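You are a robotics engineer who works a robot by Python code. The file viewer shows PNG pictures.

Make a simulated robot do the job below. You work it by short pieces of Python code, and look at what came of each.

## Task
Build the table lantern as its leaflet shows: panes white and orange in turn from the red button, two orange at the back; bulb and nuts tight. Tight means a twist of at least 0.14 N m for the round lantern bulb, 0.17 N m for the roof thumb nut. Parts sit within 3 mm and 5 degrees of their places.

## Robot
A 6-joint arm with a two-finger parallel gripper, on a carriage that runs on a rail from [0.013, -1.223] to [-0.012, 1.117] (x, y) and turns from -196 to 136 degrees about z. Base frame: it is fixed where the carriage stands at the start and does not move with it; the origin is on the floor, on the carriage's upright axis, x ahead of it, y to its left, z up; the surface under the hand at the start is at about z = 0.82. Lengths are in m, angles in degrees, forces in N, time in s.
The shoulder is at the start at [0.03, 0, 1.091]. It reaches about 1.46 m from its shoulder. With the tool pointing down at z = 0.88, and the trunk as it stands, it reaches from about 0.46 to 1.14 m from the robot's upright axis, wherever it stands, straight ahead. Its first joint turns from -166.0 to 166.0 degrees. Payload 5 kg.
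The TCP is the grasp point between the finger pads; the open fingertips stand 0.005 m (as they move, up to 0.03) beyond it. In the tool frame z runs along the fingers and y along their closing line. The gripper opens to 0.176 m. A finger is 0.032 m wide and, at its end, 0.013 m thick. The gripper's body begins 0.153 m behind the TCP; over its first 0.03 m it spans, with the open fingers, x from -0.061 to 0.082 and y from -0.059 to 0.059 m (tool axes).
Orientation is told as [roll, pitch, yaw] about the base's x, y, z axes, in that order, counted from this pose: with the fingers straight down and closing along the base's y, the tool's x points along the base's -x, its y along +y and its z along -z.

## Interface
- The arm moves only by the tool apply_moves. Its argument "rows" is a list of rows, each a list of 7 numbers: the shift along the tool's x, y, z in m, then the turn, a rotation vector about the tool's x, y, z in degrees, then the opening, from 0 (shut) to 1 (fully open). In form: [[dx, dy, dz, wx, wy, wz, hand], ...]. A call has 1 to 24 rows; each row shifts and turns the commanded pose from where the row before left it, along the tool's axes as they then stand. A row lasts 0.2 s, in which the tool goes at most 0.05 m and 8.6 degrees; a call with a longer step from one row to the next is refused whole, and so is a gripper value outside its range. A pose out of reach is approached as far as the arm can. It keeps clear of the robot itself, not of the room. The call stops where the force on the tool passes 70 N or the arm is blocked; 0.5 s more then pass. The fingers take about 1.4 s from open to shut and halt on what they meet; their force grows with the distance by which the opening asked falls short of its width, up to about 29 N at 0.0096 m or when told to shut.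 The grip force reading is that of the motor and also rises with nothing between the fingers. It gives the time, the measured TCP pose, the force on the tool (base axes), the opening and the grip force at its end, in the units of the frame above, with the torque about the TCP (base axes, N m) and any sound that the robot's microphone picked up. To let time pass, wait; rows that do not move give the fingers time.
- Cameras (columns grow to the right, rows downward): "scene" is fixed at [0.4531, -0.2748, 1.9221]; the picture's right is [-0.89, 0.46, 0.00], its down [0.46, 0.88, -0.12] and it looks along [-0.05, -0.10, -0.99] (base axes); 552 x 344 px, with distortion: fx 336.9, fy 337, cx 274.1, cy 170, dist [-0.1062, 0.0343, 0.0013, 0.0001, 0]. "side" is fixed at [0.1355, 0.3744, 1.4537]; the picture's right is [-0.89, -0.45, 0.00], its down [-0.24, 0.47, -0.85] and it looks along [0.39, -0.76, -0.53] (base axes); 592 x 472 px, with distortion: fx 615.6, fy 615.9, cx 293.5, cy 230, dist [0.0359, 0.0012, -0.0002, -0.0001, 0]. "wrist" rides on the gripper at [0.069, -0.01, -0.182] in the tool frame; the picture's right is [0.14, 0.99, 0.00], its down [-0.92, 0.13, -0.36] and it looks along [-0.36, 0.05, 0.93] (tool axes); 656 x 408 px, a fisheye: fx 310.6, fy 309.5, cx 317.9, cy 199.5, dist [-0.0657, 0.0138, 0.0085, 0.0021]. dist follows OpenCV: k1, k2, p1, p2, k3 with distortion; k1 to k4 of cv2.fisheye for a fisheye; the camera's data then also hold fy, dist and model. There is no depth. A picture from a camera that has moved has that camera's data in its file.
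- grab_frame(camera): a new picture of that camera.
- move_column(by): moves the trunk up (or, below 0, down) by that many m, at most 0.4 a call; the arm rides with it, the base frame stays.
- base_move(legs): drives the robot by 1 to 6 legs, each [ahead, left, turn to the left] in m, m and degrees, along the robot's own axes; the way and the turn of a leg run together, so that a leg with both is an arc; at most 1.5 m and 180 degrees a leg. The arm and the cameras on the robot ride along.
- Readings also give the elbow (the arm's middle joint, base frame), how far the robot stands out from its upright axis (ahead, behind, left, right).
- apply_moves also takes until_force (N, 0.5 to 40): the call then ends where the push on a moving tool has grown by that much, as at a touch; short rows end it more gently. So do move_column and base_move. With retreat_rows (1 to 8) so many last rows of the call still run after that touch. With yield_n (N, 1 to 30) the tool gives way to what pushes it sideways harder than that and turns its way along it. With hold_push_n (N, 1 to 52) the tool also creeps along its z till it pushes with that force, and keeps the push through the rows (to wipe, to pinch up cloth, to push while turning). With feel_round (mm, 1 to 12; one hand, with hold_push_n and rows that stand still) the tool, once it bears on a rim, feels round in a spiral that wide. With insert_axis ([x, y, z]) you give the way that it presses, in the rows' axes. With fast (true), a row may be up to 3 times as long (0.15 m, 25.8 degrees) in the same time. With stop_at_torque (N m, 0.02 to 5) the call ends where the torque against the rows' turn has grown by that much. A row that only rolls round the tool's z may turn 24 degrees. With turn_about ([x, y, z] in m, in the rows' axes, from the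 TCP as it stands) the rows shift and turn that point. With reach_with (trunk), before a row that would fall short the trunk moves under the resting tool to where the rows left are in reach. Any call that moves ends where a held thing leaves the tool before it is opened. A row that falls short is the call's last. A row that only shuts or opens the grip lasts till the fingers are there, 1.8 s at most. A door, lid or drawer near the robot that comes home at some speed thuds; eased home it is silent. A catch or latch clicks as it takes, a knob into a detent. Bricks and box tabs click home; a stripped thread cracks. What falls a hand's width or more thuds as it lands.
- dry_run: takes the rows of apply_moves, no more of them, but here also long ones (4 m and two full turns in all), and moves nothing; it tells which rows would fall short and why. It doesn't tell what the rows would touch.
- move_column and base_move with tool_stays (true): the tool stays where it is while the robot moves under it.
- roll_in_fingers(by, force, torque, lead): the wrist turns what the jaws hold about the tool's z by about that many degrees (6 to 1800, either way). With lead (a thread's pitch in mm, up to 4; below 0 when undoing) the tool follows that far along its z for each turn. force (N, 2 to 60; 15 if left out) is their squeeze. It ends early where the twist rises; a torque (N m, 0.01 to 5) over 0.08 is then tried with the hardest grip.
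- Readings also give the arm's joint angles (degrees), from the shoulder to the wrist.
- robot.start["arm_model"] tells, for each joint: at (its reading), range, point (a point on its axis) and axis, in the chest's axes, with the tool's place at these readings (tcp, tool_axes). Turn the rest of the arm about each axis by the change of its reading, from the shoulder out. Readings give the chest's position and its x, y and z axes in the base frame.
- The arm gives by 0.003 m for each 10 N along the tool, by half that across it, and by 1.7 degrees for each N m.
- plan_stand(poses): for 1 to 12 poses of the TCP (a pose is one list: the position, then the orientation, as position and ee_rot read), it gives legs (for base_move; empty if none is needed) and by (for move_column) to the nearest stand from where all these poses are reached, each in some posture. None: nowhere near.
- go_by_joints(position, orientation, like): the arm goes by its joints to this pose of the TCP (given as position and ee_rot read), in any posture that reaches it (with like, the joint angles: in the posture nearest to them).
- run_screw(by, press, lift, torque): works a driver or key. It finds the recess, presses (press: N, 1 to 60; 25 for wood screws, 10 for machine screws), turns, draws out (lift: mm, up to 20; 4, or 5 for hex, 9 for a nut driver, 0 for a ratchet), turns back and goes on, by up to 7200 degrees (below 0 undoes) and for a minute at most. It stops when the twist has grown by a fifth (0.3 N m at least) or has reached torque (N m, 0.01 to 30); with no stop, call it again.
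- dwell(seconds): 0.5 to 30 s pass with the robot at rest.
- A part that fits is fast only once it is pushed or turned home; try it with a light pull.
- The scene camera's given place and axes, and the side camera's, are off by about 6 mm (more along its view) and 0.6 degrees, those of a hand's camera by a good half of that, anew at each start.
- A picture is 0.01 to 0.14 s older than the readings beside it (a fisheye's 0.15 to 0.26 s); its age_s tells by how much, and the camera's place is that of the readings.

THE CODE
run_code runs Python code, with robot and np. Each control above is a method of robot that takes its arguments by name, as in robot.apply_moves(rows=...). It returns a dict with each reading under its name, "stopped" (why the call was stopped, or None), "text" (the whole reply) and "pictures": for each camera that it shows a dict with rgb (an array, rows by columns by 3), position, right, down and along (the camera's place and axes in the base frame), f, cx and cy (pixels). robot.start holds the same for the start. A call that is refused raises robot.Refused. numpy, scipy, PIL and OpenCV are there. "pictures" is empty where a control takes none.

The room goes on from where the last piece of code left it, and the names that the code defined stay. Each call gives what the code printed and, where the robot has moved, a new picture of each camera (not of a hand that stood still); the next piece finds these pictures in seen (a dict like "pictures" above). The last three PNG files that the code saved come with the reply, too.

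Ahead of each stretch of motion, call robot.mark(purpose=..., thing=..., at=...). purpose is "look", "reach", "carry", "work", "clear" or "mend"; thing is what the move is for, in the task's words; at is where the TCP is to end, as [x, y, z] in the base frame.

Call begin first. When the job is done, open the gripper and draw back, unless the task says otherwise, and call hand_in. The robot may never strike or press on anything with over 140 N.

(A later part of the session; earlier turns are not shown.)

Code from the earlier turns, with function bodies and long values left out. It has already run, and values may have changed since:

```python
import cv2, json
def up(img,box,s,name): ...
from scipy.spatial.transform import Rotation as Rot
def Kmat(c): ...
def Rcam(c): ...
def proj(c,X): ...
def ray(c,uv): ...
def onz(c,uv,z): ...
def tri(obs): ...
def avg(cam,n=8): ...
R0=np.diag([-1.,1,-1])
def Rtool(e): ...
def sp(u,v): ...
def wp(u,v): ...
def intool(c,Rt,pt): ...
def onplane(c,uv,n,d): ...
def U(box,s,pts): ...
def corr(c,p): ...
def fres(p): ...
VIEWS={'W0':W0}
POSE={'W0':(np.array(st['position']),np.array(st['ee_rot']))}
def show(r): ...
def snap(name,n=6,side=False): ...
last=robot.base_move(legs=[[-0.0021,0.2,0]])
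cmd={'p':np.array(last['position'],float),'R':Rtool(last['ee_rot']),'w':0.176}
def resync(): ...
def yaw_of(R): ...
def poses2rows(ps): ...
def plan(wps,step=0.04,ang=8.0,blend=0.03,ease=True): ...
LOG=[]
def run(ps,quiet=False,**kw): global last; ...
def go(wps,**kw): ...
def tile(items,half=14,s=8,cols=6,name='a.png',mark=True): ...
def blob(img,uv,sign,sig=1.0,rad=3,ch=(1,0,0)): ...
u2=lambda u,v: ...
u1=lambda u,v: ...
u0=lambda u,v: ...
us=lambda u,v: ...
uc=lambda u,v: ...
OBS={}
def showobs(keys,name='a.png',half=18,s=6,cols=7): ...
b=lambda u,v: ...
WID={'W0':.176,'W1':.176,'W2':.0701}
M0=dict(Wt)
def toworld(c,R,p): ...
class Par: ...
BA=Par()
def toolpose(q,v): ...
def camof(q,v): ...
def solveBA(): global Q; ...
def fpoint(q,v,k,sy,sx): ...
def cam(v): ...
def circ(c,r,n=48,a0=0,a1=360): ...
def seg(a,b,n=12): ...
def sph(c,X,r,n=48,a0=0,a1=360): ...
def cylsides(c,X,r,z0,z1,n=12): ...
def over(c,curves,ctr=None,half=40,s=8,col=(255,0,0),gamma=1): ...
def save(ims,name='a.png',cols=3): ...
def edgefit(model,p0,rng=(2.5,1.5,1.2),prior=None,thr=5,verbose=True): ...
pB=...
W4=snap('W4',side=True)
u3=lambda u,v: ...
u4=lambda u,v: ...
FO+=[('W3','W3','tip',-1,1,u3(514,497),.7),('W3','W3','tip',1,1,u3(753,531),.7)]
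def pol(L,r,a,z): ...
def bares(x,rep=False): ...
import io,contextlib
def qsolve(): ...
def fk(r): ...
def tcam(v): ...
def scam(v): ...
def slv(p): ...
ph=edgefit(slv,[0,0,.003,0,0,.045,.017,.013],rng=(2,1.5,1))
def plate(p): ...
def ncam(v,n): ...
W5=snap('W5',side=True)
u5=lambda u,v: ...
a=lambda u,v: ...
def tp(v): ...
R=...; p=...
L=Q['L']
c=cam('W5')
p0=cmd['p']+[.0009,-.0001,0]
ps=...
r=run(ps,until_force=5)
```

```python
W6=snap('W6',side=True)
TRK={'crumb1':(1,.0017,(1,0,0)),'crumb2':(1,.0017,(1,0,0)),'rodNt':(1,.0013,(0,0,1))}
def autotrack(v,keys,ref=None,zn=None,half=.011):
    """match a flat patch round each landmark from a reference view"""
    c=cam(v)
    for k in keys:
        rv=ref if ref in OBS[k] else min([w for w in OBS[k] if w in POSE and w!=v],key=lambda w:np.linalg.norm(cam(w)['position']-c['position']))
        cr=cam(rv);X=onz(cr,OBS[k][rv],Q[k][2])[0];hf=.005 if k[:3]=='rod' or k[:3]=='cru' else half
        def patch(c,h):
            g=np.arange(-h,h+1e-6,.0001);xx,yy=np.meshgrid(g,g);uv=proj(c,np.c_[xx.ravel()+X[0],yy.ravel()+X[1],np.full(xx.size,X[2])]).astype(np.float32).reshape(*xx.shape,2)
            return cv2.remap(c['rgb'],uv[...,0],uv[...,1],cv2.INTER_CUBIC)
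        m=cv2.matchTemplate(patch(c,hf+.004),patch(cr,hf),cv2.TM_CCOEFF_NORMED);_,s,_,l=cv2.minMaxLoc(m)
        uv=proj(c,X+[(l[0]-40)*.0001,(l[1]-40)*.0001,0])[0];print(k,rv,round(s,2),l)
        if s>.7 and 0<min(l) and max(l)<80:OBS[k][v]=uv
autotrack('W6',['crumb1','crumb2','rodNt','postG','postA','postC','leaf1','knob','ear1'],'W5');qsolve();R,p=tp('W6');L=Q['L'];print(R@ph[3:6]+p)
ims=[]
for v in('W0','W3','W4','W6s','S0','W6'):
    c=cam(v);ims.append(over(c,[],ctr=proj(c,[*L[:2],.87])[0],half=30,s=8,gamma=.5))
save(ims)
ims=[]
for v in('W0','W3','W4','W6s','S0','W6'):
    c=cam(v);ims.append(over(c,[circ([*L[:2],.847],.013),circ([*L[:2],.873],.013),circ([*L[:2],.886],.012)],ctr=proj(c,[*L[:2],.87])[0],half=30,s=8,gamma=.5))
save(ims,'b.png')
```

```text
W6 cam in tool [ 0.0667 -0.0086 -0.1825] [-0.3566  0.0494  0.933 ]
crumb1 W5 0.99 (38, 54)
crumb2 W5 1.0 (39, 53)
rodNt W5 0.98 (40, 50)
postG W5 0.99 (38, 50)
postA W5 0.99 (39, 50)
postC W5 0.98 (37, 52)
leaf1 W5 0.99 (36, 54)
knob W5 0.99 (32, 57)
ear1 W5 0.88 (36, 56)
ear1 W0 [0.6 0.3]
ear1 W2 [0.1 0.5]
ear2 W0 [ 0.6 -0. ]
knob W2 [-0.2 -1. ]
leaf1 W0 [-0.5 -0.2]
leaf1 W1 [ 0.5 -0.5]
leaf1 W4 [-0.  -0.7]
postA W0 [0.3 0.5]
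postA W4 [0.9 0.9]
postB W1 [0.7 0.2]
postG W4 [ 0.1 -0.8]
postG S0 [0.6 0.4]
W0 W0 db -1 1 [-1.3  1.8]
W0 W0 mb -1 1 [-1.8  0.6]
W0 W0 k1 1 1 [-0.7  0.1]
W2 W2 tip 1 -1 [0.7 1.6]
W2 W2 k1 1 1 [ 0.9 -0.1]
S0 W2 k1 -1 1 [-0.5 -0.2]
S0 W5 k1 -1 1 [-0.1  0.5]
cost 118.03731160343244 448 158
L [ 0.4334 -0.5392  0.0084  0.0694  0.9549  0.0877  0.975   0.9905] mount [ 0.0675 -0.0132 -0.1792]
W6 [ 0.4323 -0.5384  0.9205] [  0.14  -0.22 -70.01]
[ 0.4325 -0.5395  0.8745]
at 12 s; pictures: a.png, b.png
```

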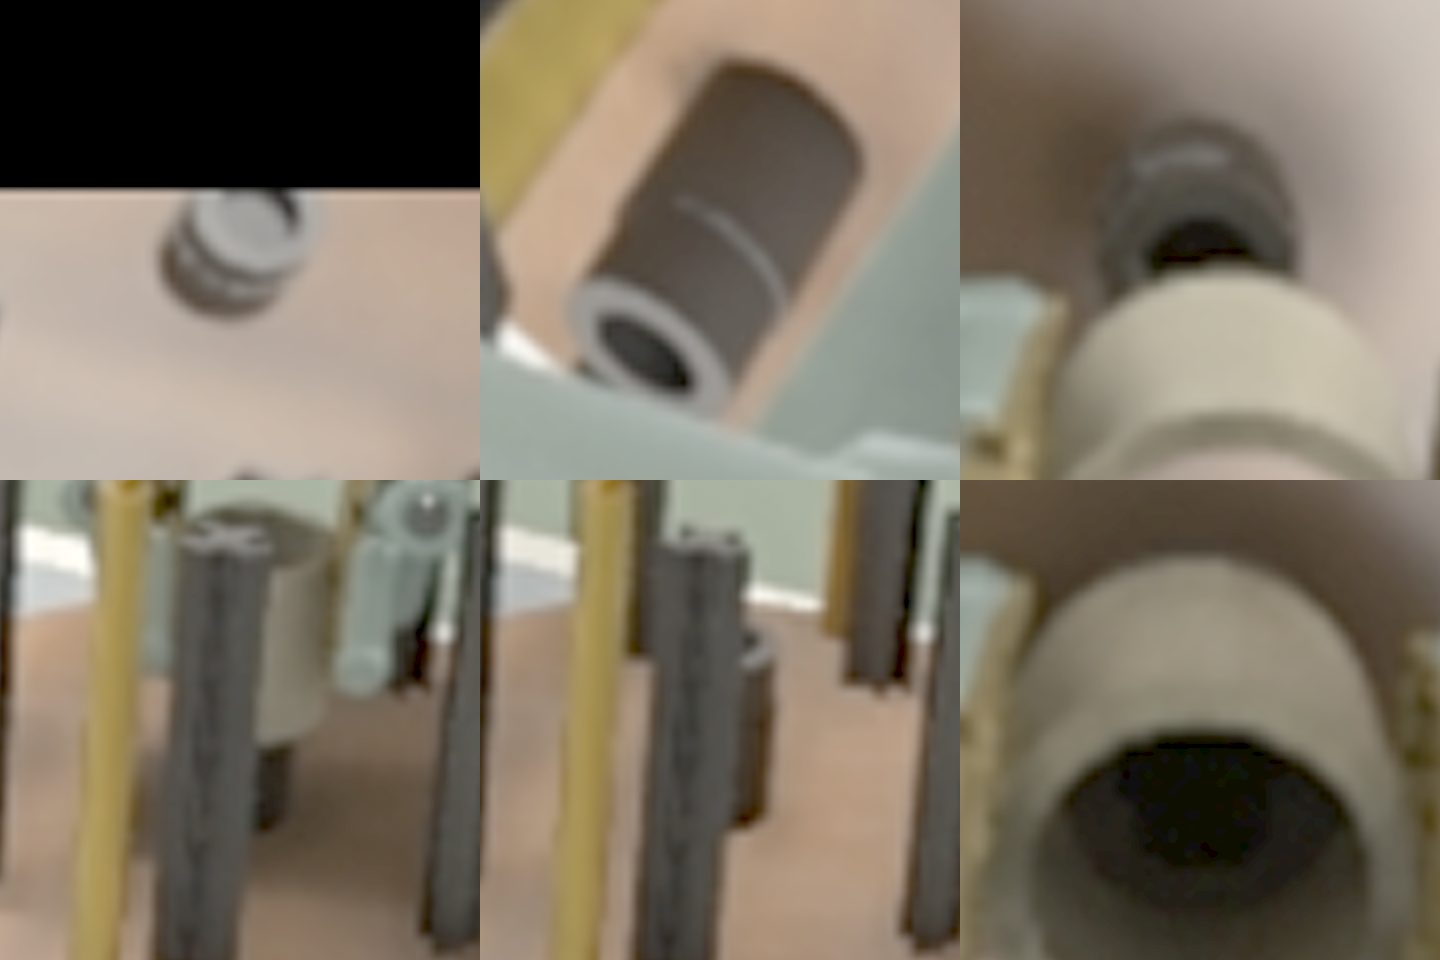

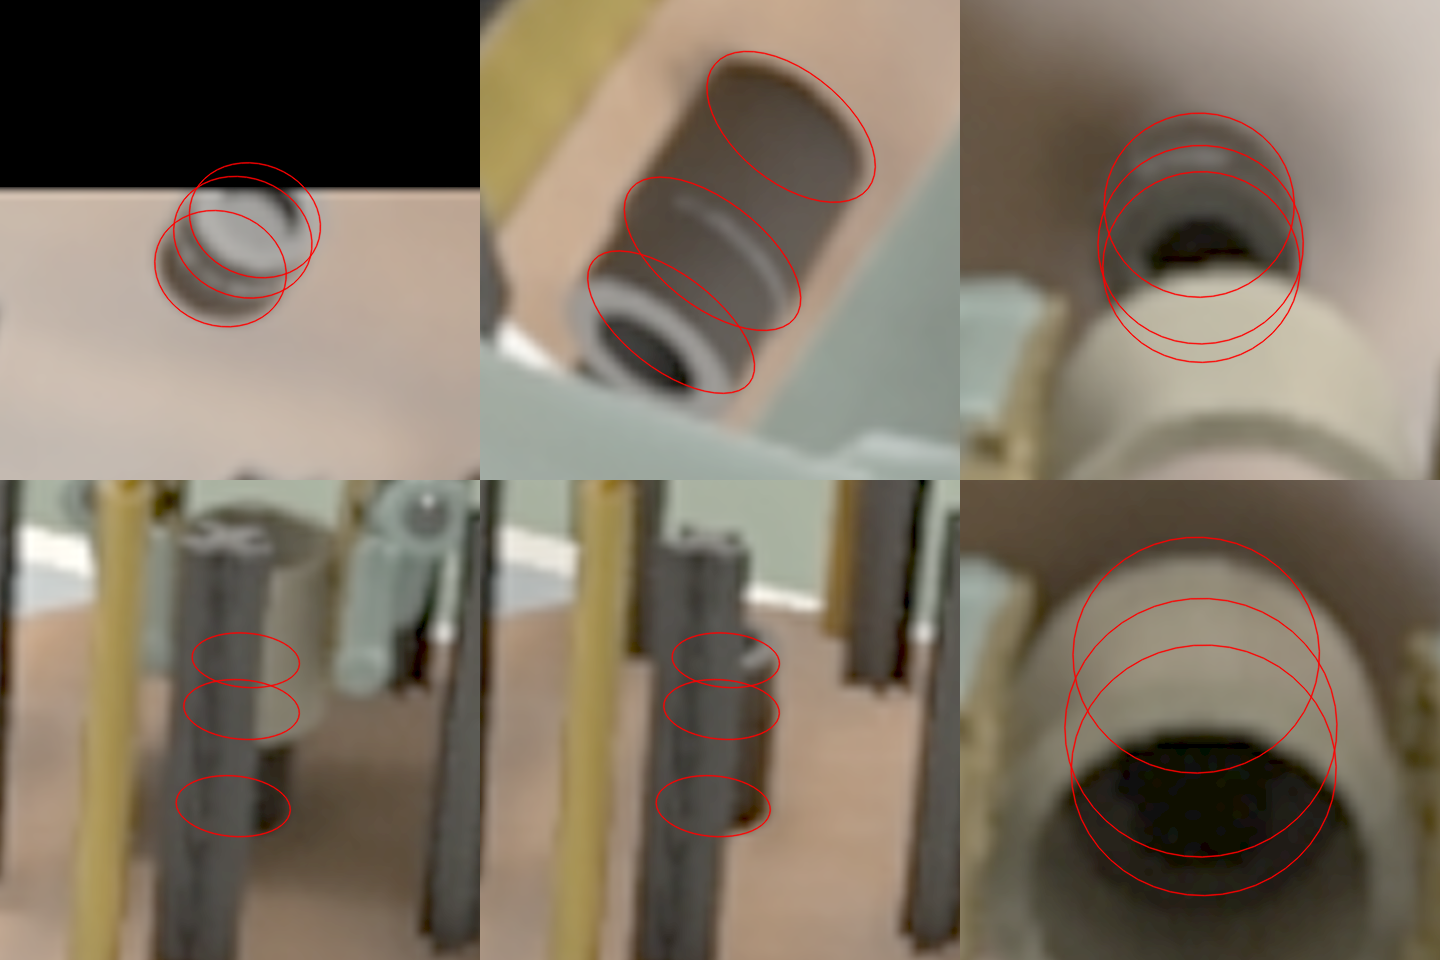

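```python
cmd['R']=Rtool([0,0,-70])
def rel(dxy,dzs,w=None):
    p0=cmd['p']+[dxy[0],dxy[1],0];return [(p0+[0,0,-z],cmd['R'],cmd['w'] if w is None else w) for z in np.cumsum(dzs)]
def brief(r):
    t=[l for l in r['text'].split('\n') if not l.startswith(('elbow','joints allow','trunk travel','robot x','stands out','chest'))];print(' | '.join(t))
def run(ps,quiet=False,**kw):
    global last
    for i in range(0,len(ps),24):
        part=ps[i:i+24]
        last=robot.apply_moves(rows=poses2rows(part),**kw)
        cmd['p'],cmd['R'],cmd['w']=part[-1]
        LOG.append((cmd['p'].copy(),cmd['R'].copy(),{k:v for k,v in last.items() if k!='pictures'}))
        if last['stopped'] or 'hold_push_n' in kw or 'yield_n' in kw:
            cmd['p']=np.array(last['position'],float);break
    brief(last);print('  cmd',cmd['p'],'fk',fk(last)[0]+[-.0004,-.0012,.0014])
    return last
r=run(rel([.0011,.0002],[0,.001,.002,.003,.004,.005,.005,.003,.002,.002,.002,.002]),until_force=8)
```

```text
time: 15.0 | position: [0.4338, -0.537, 0.8921] | ee_rot: [0.1, -0.1, -70.0] | contact_force: [-1.0, -0.5, 6.4] | wrist_torque: [0.07, 0.05, -0.03] | gripper_width: 0.0341 | grip_force: 17.2 | joint angles: [60.8, 43.4, 0.0, 92.6, 0.1, 44.0, 8.9]
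  cmd [ 0.4332 -0.5373  0.8895] fk [ 0.4343 -0.5395  0.8929]
at 15 s; pictures: scene, wrist, side
```

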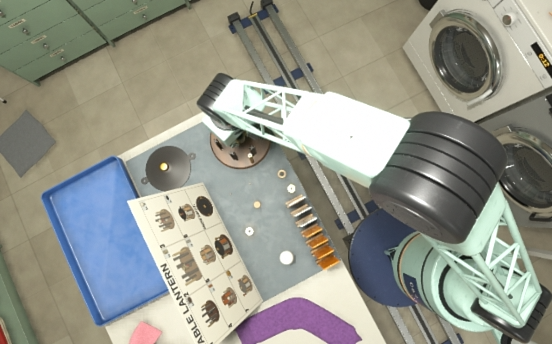

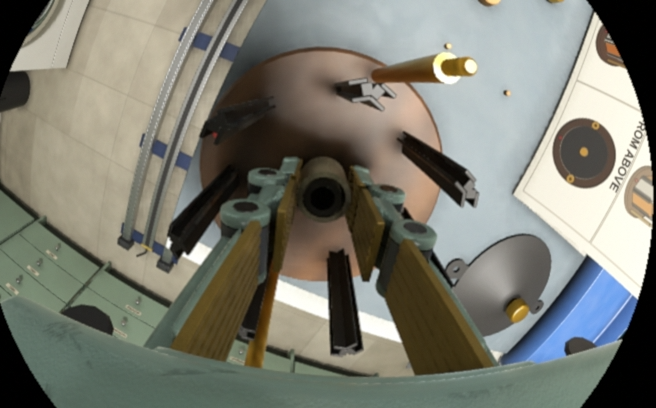

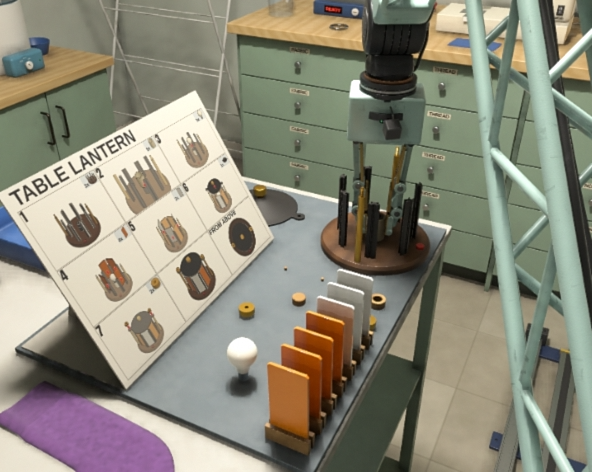

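```python
W7=snap('W7',side=True)
autotrack('W7',['crumb1','crumb2','rodNt','postG','postA','postC','leaf1','knob','ear1'],'W6');qsolve();R,p=tp('W7');L=Q['L'];print(R@ph[3:6]+p)
up(W7['rgb'],(320,40,490,220),7,'a.png')
save([over(cam(v),[],ctr=proj(cam(v),[*L[:2],.87])[0],half=45,s=8,gamma=.6) for v in('W7','W7s')],'b.png')
def ortho(c,X,h,res=.00005,ang=0,gamma=1):
    g=np.arange(-h,h+1e-9,res);xx,yy=np.meshgrid(g,-g);ca,sa=np.cos(np.radians(ang)),np.sin(np.radians(ang))
    uv=proj(c,np.c_[ca*xx.ravel()-sa*yy.ravel()+X[0],sa*xx.ravel()+ca*yy.ravel()+X[1],np.full(xx.size,X[2])]).astype(np.float32).reshape(*xx.shape,2)
    t=cv2.remap(c['rgb'],uv[...,0],uv[...,1],cv2.INTER_CUBIC);t=(255*(t/255.)**gamma).astype(np.uint8);n=len(g)//2
    cv2.drawMarker(t,(n,n),(255,0,0),cv2.MARKER_CROSS,14,1);return t
save([ortho(cam(v),pol(L,L[3],i*360/7,L[4]),.0125,ang=i*360/7-90+np.degrees(L[2]),gamma=.7) for v,i in(('W7',2),('W6',2),('W5',2),('W7',1),('W5',1),('W5',-1))],'c.png')
```

```text
W7 cam in tool [ 0.0661 -0.0094 -0.185 ] [-0.3561  0.0497  0.9332]
crumb1 W6 0.99 (38, 55)
crumb2 W6 1.0 (38, 56)
rodNt W6 0.97 (32, 57)
postG W6 0.93 (34, 56)
postA W6 0.99 (35, 58)
postC W6 0.97 (37, 56)
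leaf1 W6 0.99 (44, 57)
knob W6 0.99 (58, 51)
ear1 W6 0.96 (44, 55)
ear1 W0 [0.7 0.3]
ear1 W2 [0.1 0.6]
ear2 W0 [ 0.6 -0. ]
knob W2 [-0.2 -1. ]
leaf1 W1 [ 0.5 -0.5]
leaf1 W4 [ 0.  -0.7]
postA W0 [0.3 0.6]
postA W4 [1.1 0.9]
postB W1 [0.7 0.1]
postG W4 [ 0.  -0.8]
postG S0 [0.6 0.4]
W0 W0 db -1 1 [-1.3  1.8]
W0 W0 mb -1 1 [-1.8  0.6]
W0 W0 k1 1 1 [-0.6  0.1]
W2 W2 tip 1 -1 [0.7 1.6]
W2 W2 k1 1 1 [ 0.9 -0.2]
S0 W2 k1 -1 1 [-0.5 -0.2]
S0 W5 k1 -1 1 [-0.1  0.5]
cost 123.07279682561038 472 164
L [ 0.4334 -0.539   0.0083  0.0695  0.9549  0.0877  0.9749  0.9904] mount [ 0.0674 -0.0132 -0.1792]
W7 [ 0.4341 -0.5384  0.8921] [ -0.04   0.01 -70.04]
[ 0.4341 -0.5394  0.8462]
at 15 s; pictures: a.png, b.png, c.png
```

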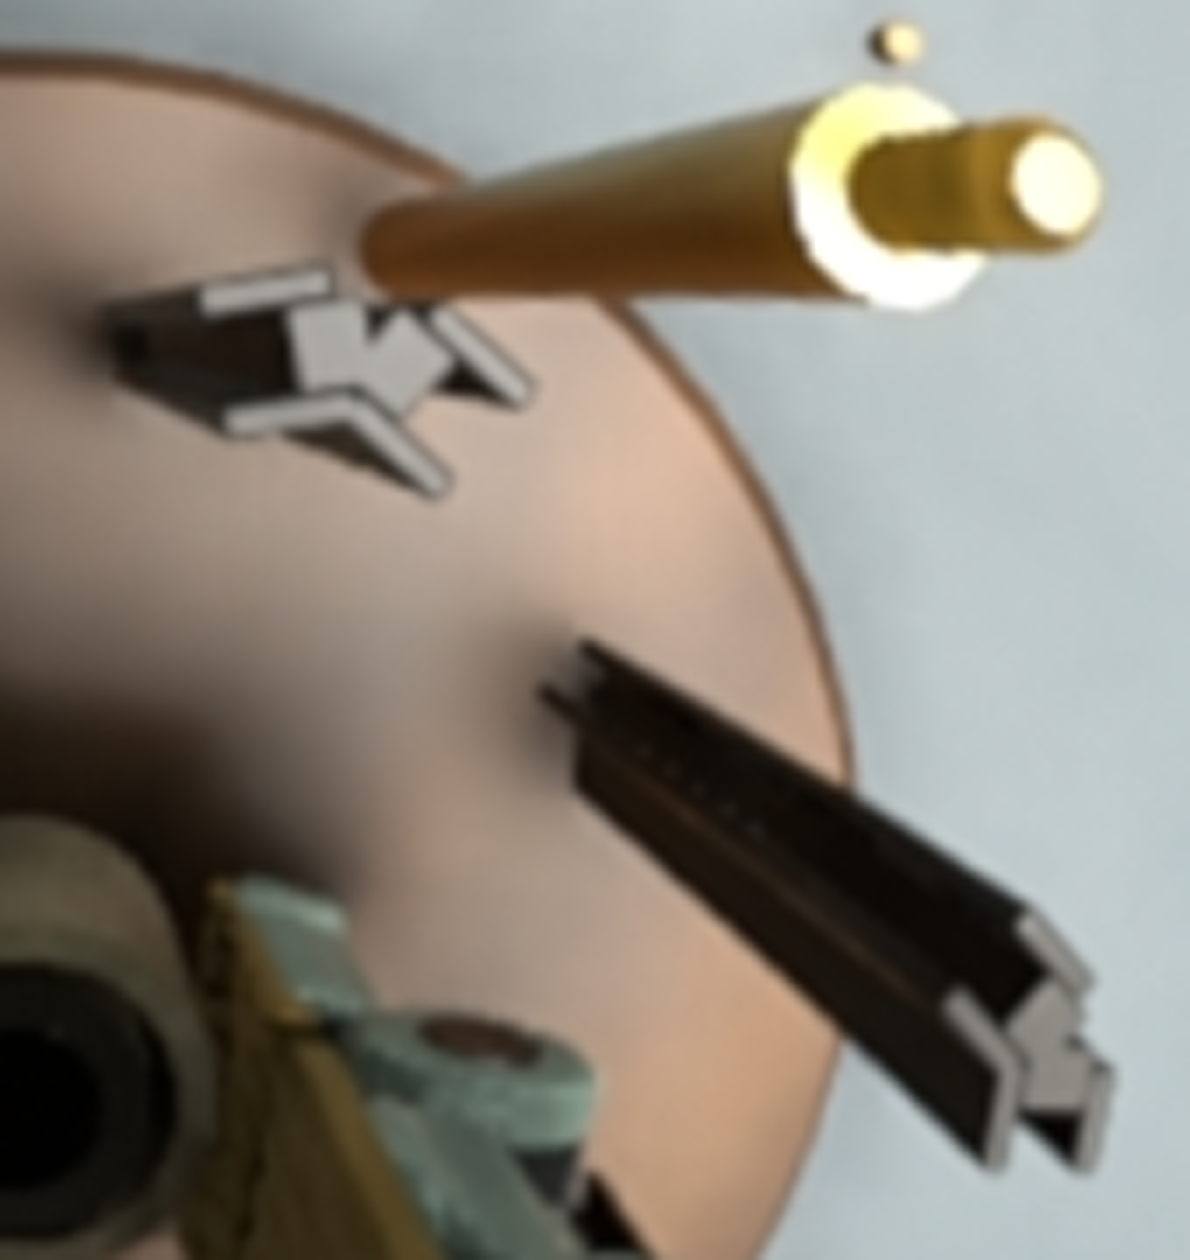

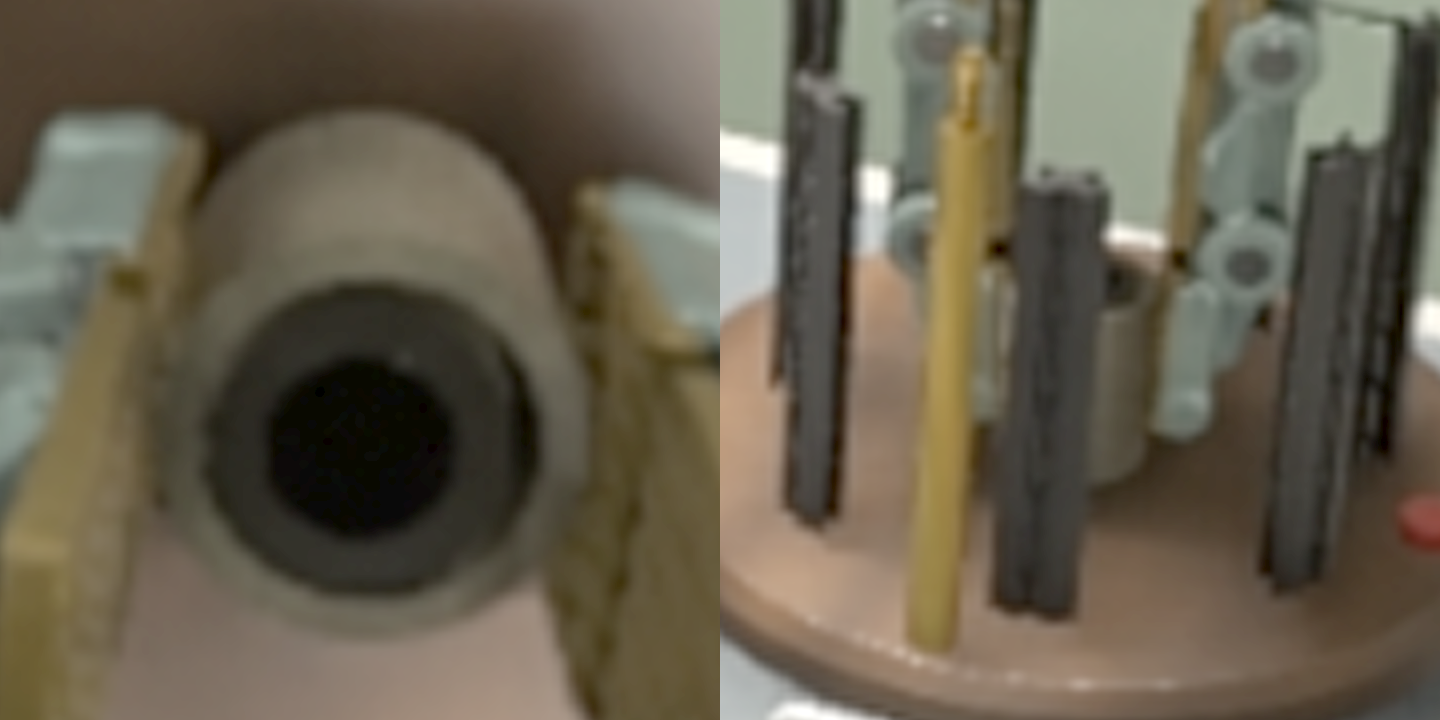

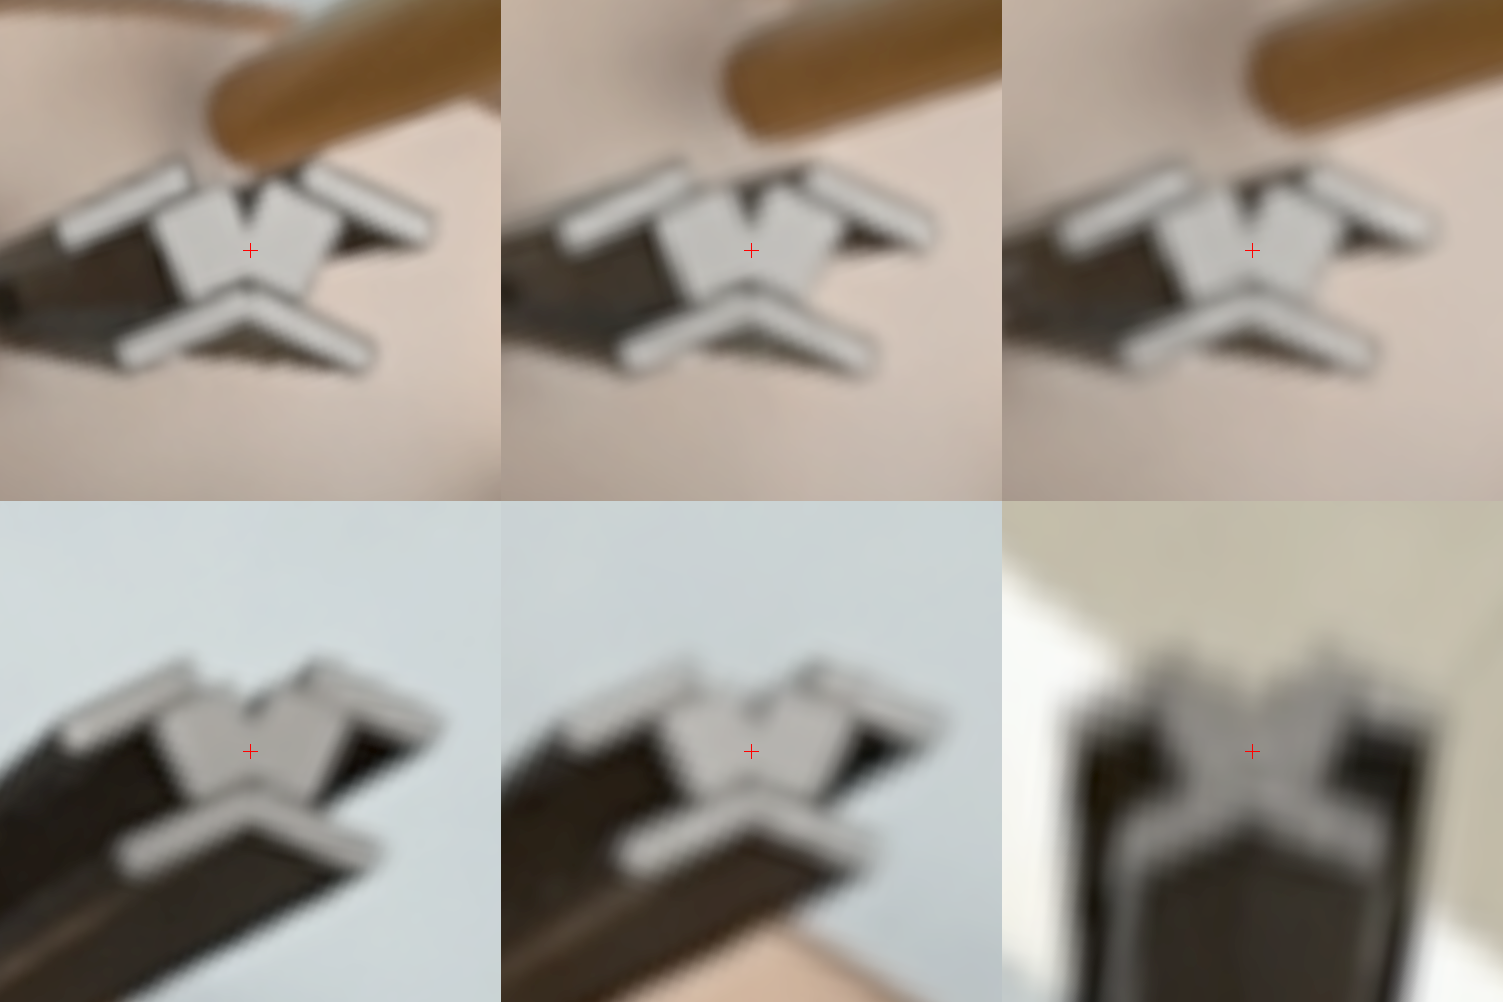

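```python
pB=edgefit(lambda p:[(c,sph(c,p[:3],p[3],40,-20,200)) for c in [cam(v) for v in('W0','W1','S0','C0')]],pB)
robot.mark(purpose='clear',thing='lantern sleeve',at=[0.4335,-0.538,1.0])
ps=[(cmd['p']+[0,0,.002],cmd['R'],cmd['w']),(cmd['p']+[0,0,.002],cmd['R'],.046)]
run(ps)
robot.mark(purpose='reach',thing='round lantern bulb',at=[pB[0],pB[1],0.899])
go([([0.4335,-0.538,1.045],-70,.046),([pB[0],pB[1]-.03,1.045],-70,.056),([pB[0],pB[1],0.945],-70,.056)],blend=.04)
W8=snap('W8',side=True)
```

```text
fit [ 0.4731 -0.138   0.8789  0.02  ] sd [0.07 0.1  0.19 0.08] rms 0.19
time: 15.7 | position: [0.4352, -0.5371, 0.8911] | ee_rot: [0.0, 0.0, -70.0] | contact_force: [0.3, 0.2, 0.3] | wrist_torque: [0.01, 0.02, 0.0] | gripper_width: 0.046 | grip_force: 0.1 | joint angles: [60.7, 43.4, 0.0, 92.6, 0.1, 44.0, 9.0]
  cmd [ 0.4332 -0.5373  0.8915] fk [ 0.4357 -0.5388  0.8925]
time: 19.6 | position: [0.4734, -0.1369, 0.9461] | ee_rot: [-0.1, -0.1, -70.1] | contact_force: [-0.3, 0.1, 0.1] | wrist_torque: [0.0, -0.01, 0.0] | gripper_width: 0.0555 | grip_force: 0.0 | joint angles: [36.4, 23.0, 0.0, 128.9, -0.4, 28.2, 33.8]
  cmd [ 0.4731 -0.138   0.945 ] fk [ 0.4733 -0.139   0.9455]
W8 cam in tool [ 0.067  -0.0095 -0.1819] [-0.3581  0.0487  0.9323]
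at 20 s; pictures: scene, wrist, side
```

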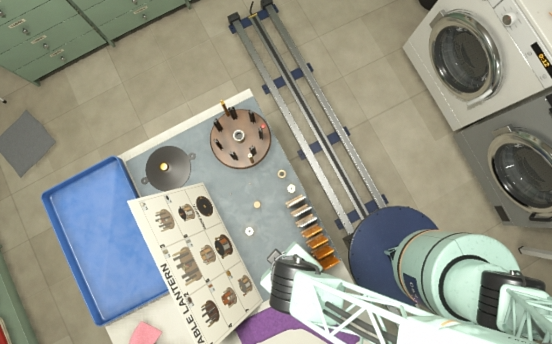

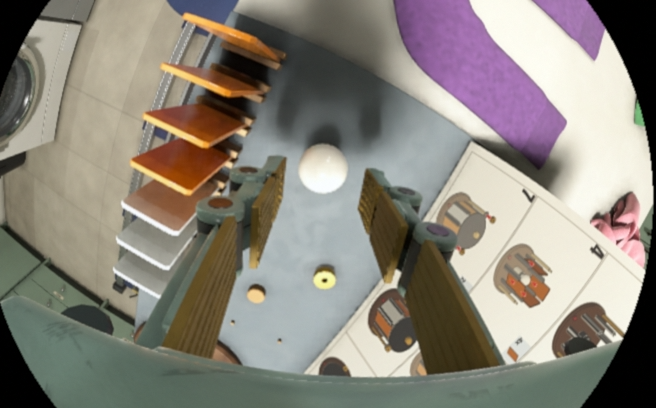

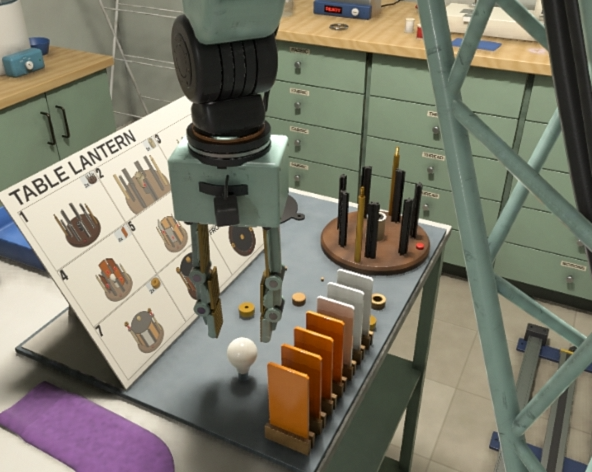

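```python
autotrack('W8',['crumb1','crumb2','nutA','disc'],'W1')
def sphpix(v,X,a0=-20,a1=200):
    c=cam(v);p=edgefit(lambda p:[(c,sph(c,p[:3],.02,60,a0,a1))],X,rng=(3,1.5,1.2));return proj(c,p)[0]
OBS['bulb']={v:sphpix(v,pB[:3]) for v in('W0','W1','S0')};OBS['bulb']['W8']=sphpix('W8',pB[:3],0,360)
def knuckles(v,w,side=True,which=(('k1',1),('k2',1),('k1',-1),('k2',-1))):
    WID[v]=w;dy=w/2+.0165-.045;BA.add('zt'+v,[.030-(.087-np.sqrt(.087**2-dy**2)),0,.025]);BA.add('n'+v,np.zeros(6));q=BA.d;R,p=toolpose(q,v);ims=[]
    for cv_ in([v,v+'s'] if side else [v]):
        c=intool(camof(q,cv_),R,p)
        for k,sy in (which if cv_!=v else (('k1',1),('k2',1),('k1',-1),('k2',-1))):
            X=fpoint(q,v,k,sy,1);g=np.arange(-.009,.009+1e-9,.0001);yy,zz=np.meshgrid(g,g)
            uv=proj(c,np.c_[np.full(yy.size,X[0]),X[1]+yy.ravel(),X[2]+zz.ravel()]).astype(np.float32).reshape(*yy.shape,2)
            t=cv2.remap(c['rgb'],uv[...,0],uv[...,1],cv2.INTER_CUBIC).astype(np.float32);f=(t[...,1]-t[...,0])+.15*np.minimum(t[...,1],np.median(t[...,1]))
            g2=np.arange(-.006,.006+1e-9,.0001);r=np.hypot(*np.meshgrid(g2,g2));T=(np.tanh((r-.0047)/.0007)*(r<.006)*(r>.0034)).astype(np.float32);T[(r<.006)&(r>.0034)]-=T[(r<.006)&(r>.0034)].mean()
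            m=cv2.matchTemplate(f,T,cv2.TM_CCORR);l=cv2.minMaxLoc(m)[3];u=proj(c,X+[0,(l[0]-30)*1e-4,(l[1]-30)*1e-4])[0]
            FO.append((v if cv_==v else 'S0',v,k,sy,1,u,.4));ims.append((cv_+k,c['rgb'],u))
    return ims
ims=knuckles('W8',.0555);tile(ims+[(k,W8['rgb'],OBS[k]['W8']) for k in OBS if 'W8' in OBS[k]],18,6,7)
def qsolve(thr=1.0):
    with contextlib.redirect_stdout(io.StringIO()) as f: solveBA()
    t=f.getvalue();v=list(POSE)[-1];print('\n'.join(l for l in t[:t.index('\nh ')].split('\n') if v+' ' in l or l[:4]=='cost'));print('L',Q['L'],'mount',corr(M0,Q['h'])['position'])
import time;t0=time.time();qsolve();print(time.time()-t0);tp('W8');print(Q['bulb'],Q['ztW8'])
up(W8['rgb'],(100,0,310,300),4.5,'b.png')
```

```text
crumb1 W1 0.45 (47, 56)
crumb2 W1 0.47 (41, 58)
nutA W1 0.84 (45, 56)
disc W1 0.65 (53, 55)
fit [ 0.4735 -0.1385  0.8794] sd [0.74 3.47 3.13] rms 0.18
fit [ 0.4734 -0.1388  0.8803] sd [0.56 1.54 2.33] rms 0.09
fit [ 0.4699 -0.1333  0.8839] sd [1.96 2.94 3.1 ] rms 0.16
fit [ 0.4723 -0.1352  0.8836] sd [0.1  0.14 0.51] rms 0.23
W8 W8 k1 1 1 [ 0.4 -0.7]
cost 130.0324141036816 506 176
L [ 0.4334 -0.539   0.0084  0.0695  0.9548  0.0878  0.9748  0.9903] mount [ 0.0675 -0.0132 -0.1792]
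13.738477230072021
W8 [ 0.4732 -0.1379  0.9454] [ -0.08  -0.21 -70.1 ]
[ 0.4729 -0.1373  0.8787] [0.0303 0.0004 0.0204]
at 20 s; pictures: a.png, b.png
```

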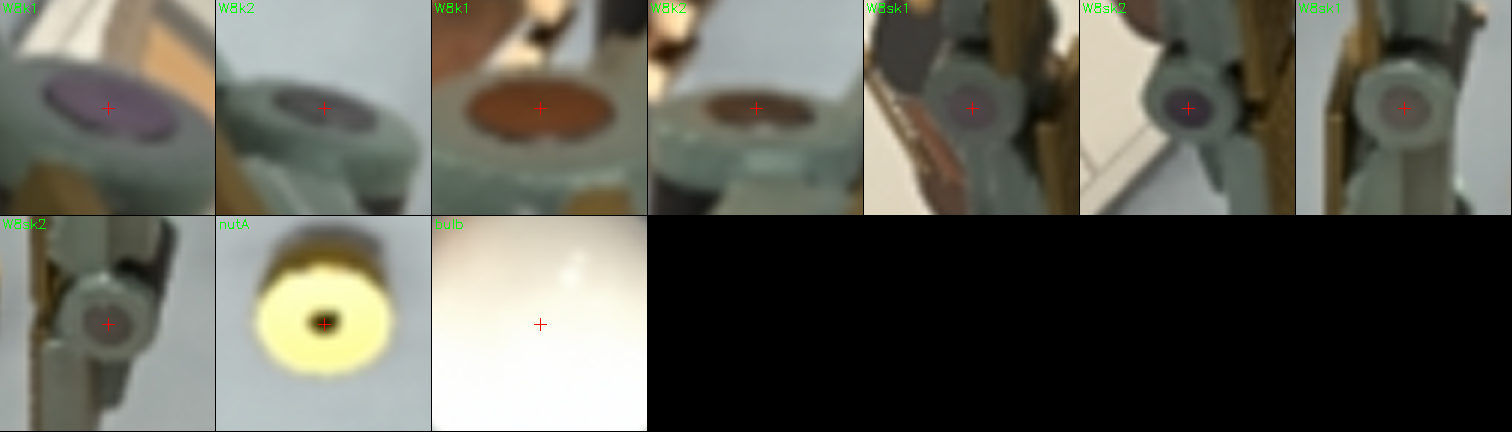

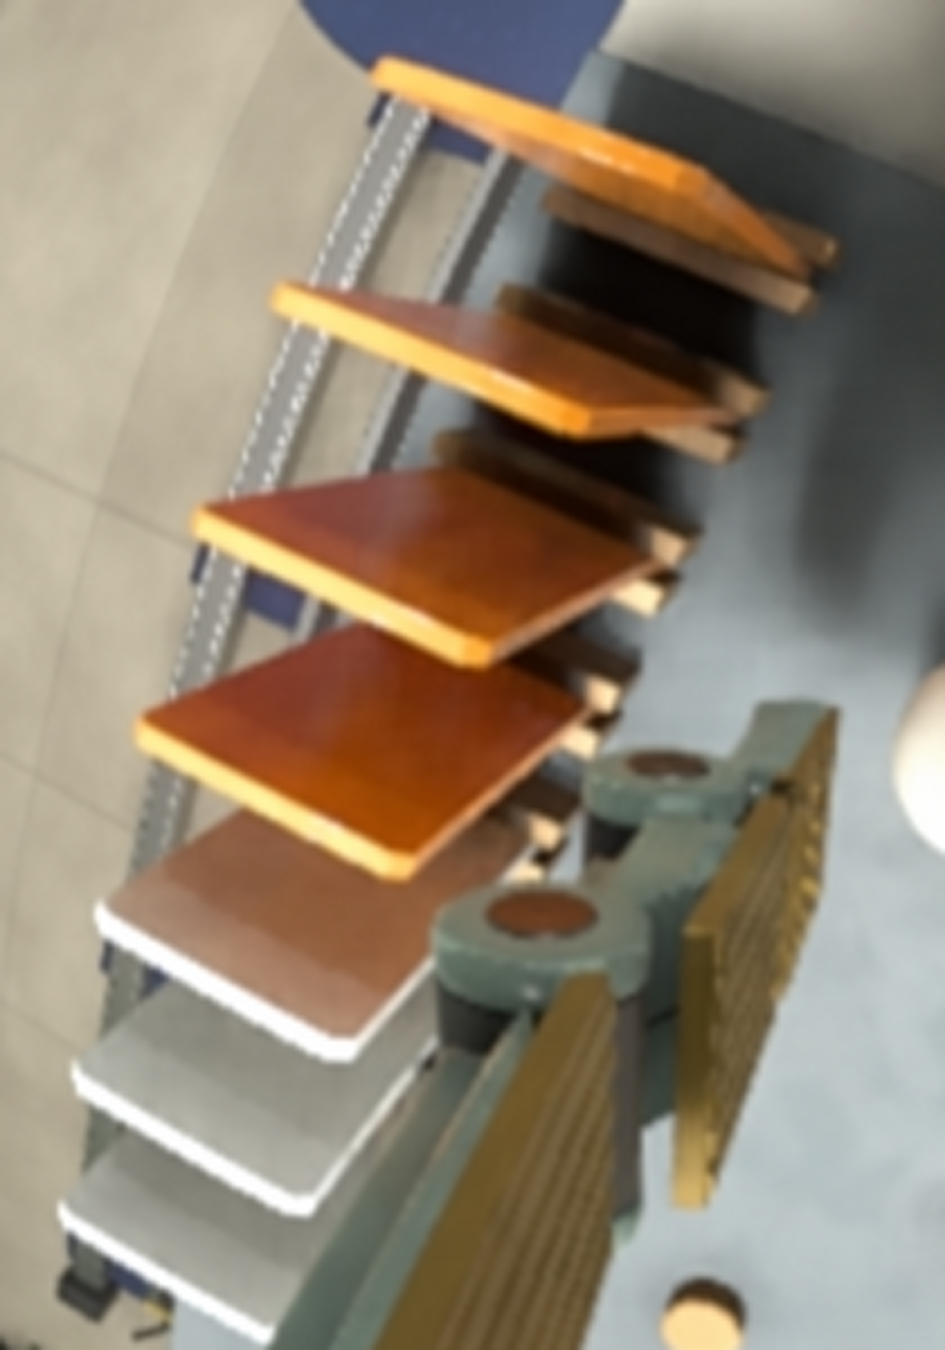

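```python
OBS['nutA']['W8']=blob(W8['rgb'],OBS['nutA']['W8'],-1,1.6)
ps=plan([(cmd['p']+[-.0001,.0005,-.048],-70,0.049)],step=0.015)
ps+=[(ps[-1][0],ps[-1][1],w) for w in(.044,.039,.032)]
run(ps)
W9=snap('W9',side=True)
up(W9['rgb'],(260,120,390,250),6,'a.png')
up(VIEWS['W9s']['rgb'],(190,290,290,390),8,'b.png')
```

```text
time: 22.3 | position: [0.4746, -0.1382, 0.8976] | ee_rot: [-0.3, 0.0, -70.1] | contact_force: [0.4, 0.9, -0.2] | mean force: [0.1, -0.23, -0.01] | wrist_torque: [0.0, 0.03, -0.06] | gripper_width: 0.0406 | grip_force: 17.4 | joint angles: [36.3, 27.2, 0.0, 130.4, -0.4, 22.6, 33.9]
  cmd [ 0.473  -0.1375  0.897 ] fk [ 0.4748 -0.1386  0.8981]
W9 cam in tool [ 0.0692 -0.0102 -0.1825] [-0.3571  0.051   0.9326]
at 22 s; pictures: scene, wrist, side, a.png, b.png
```

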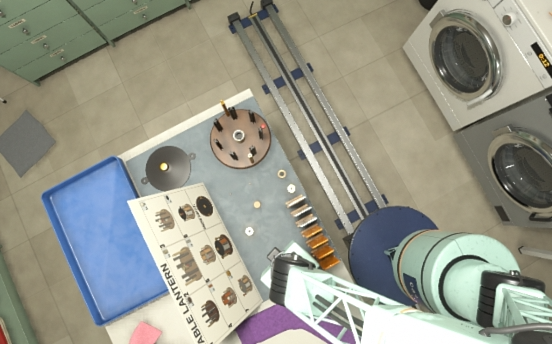

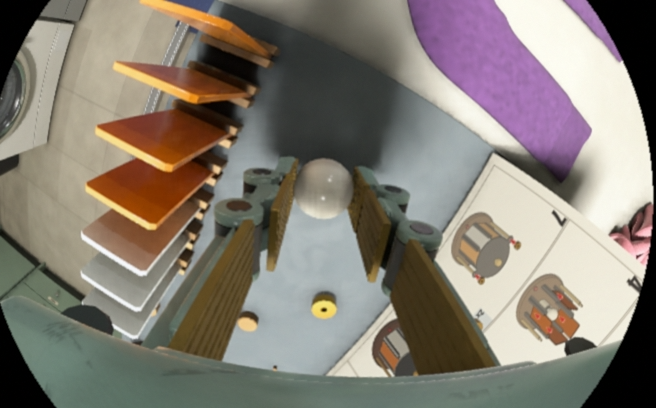

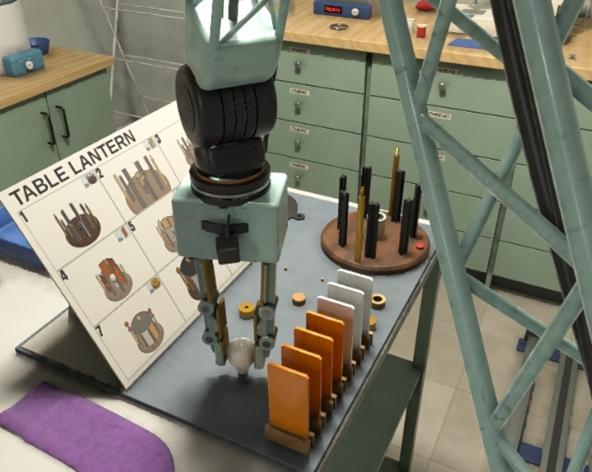

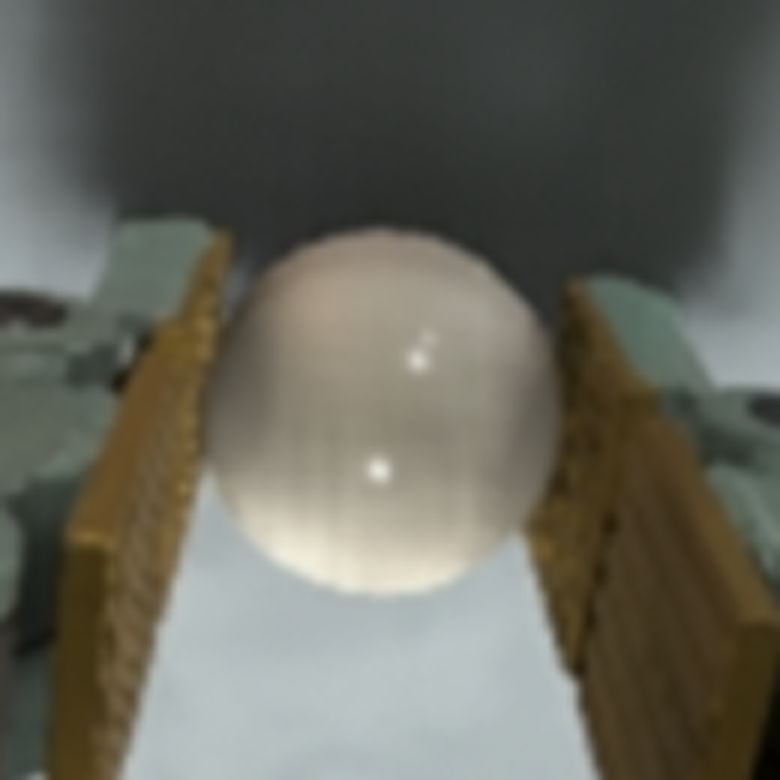

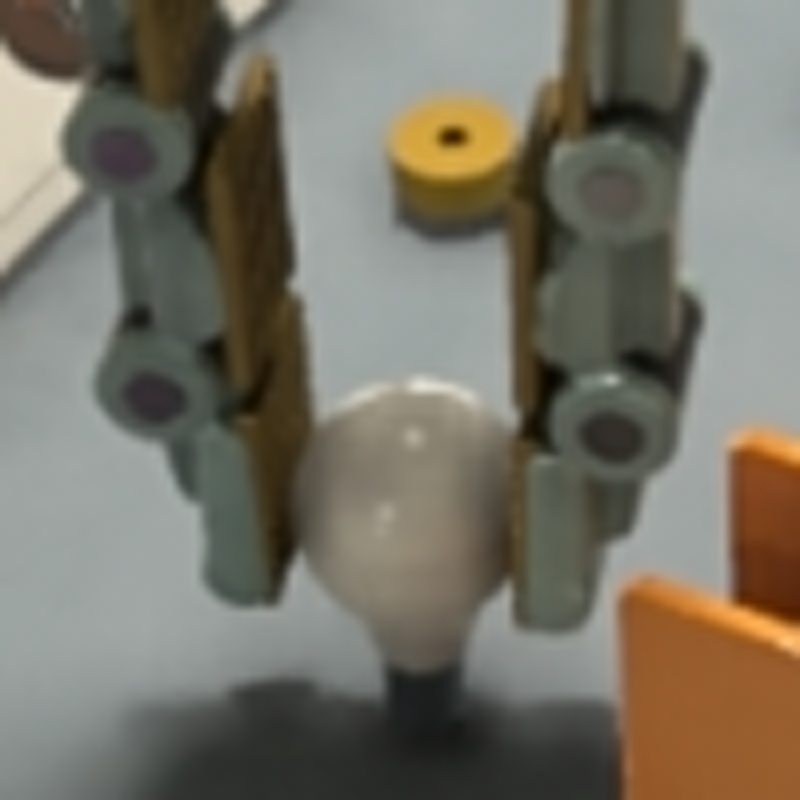

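```python
robot.mark(purpose='carry',thing='round lantern bulb',at=[L[0],L[1],0.955])
go([([0.473,-0.1375,1.0],-65,None),([0.46,-0.30,1.085],-35,None),([L[0],L[1]+.005,1.085],10,None),([L[0],L[1],1.045],20,None)],blend=.05)
W10=snap('W10',side=True)
up(W10['rgb'],(170,30,490,290),4.5,'a.png')
up(VIEWS['W10s']['rgb'],(330,100,430,220),8,'b.png')
```

```text
time: 26.0 | position: [0.4343, -0.5393, 1.0456] | ee_rot: [0.0, -0.1, 19.8] | contact_force: [0.0, -1.3, -0.4] | wrist_torque: [-0.01, 0.03, 0.01] | gripper_width: 0.0406 | grip_force: 17.4 | joint angles: [60.8, 35.8, 0.0, 86.4, 0.1, 57.8, -80.9]
  cmd [ 0.4334 -0.539   1.045 ] fk [ 0.4345 -0.5399  1.0466]
W10 cam in tool [ 0.0672 -0.0102 -0.1836] [-0.3587  0.0508  0.932 ]
at 26 s; pictures: scene, wrist, side, a.png, b.png
```

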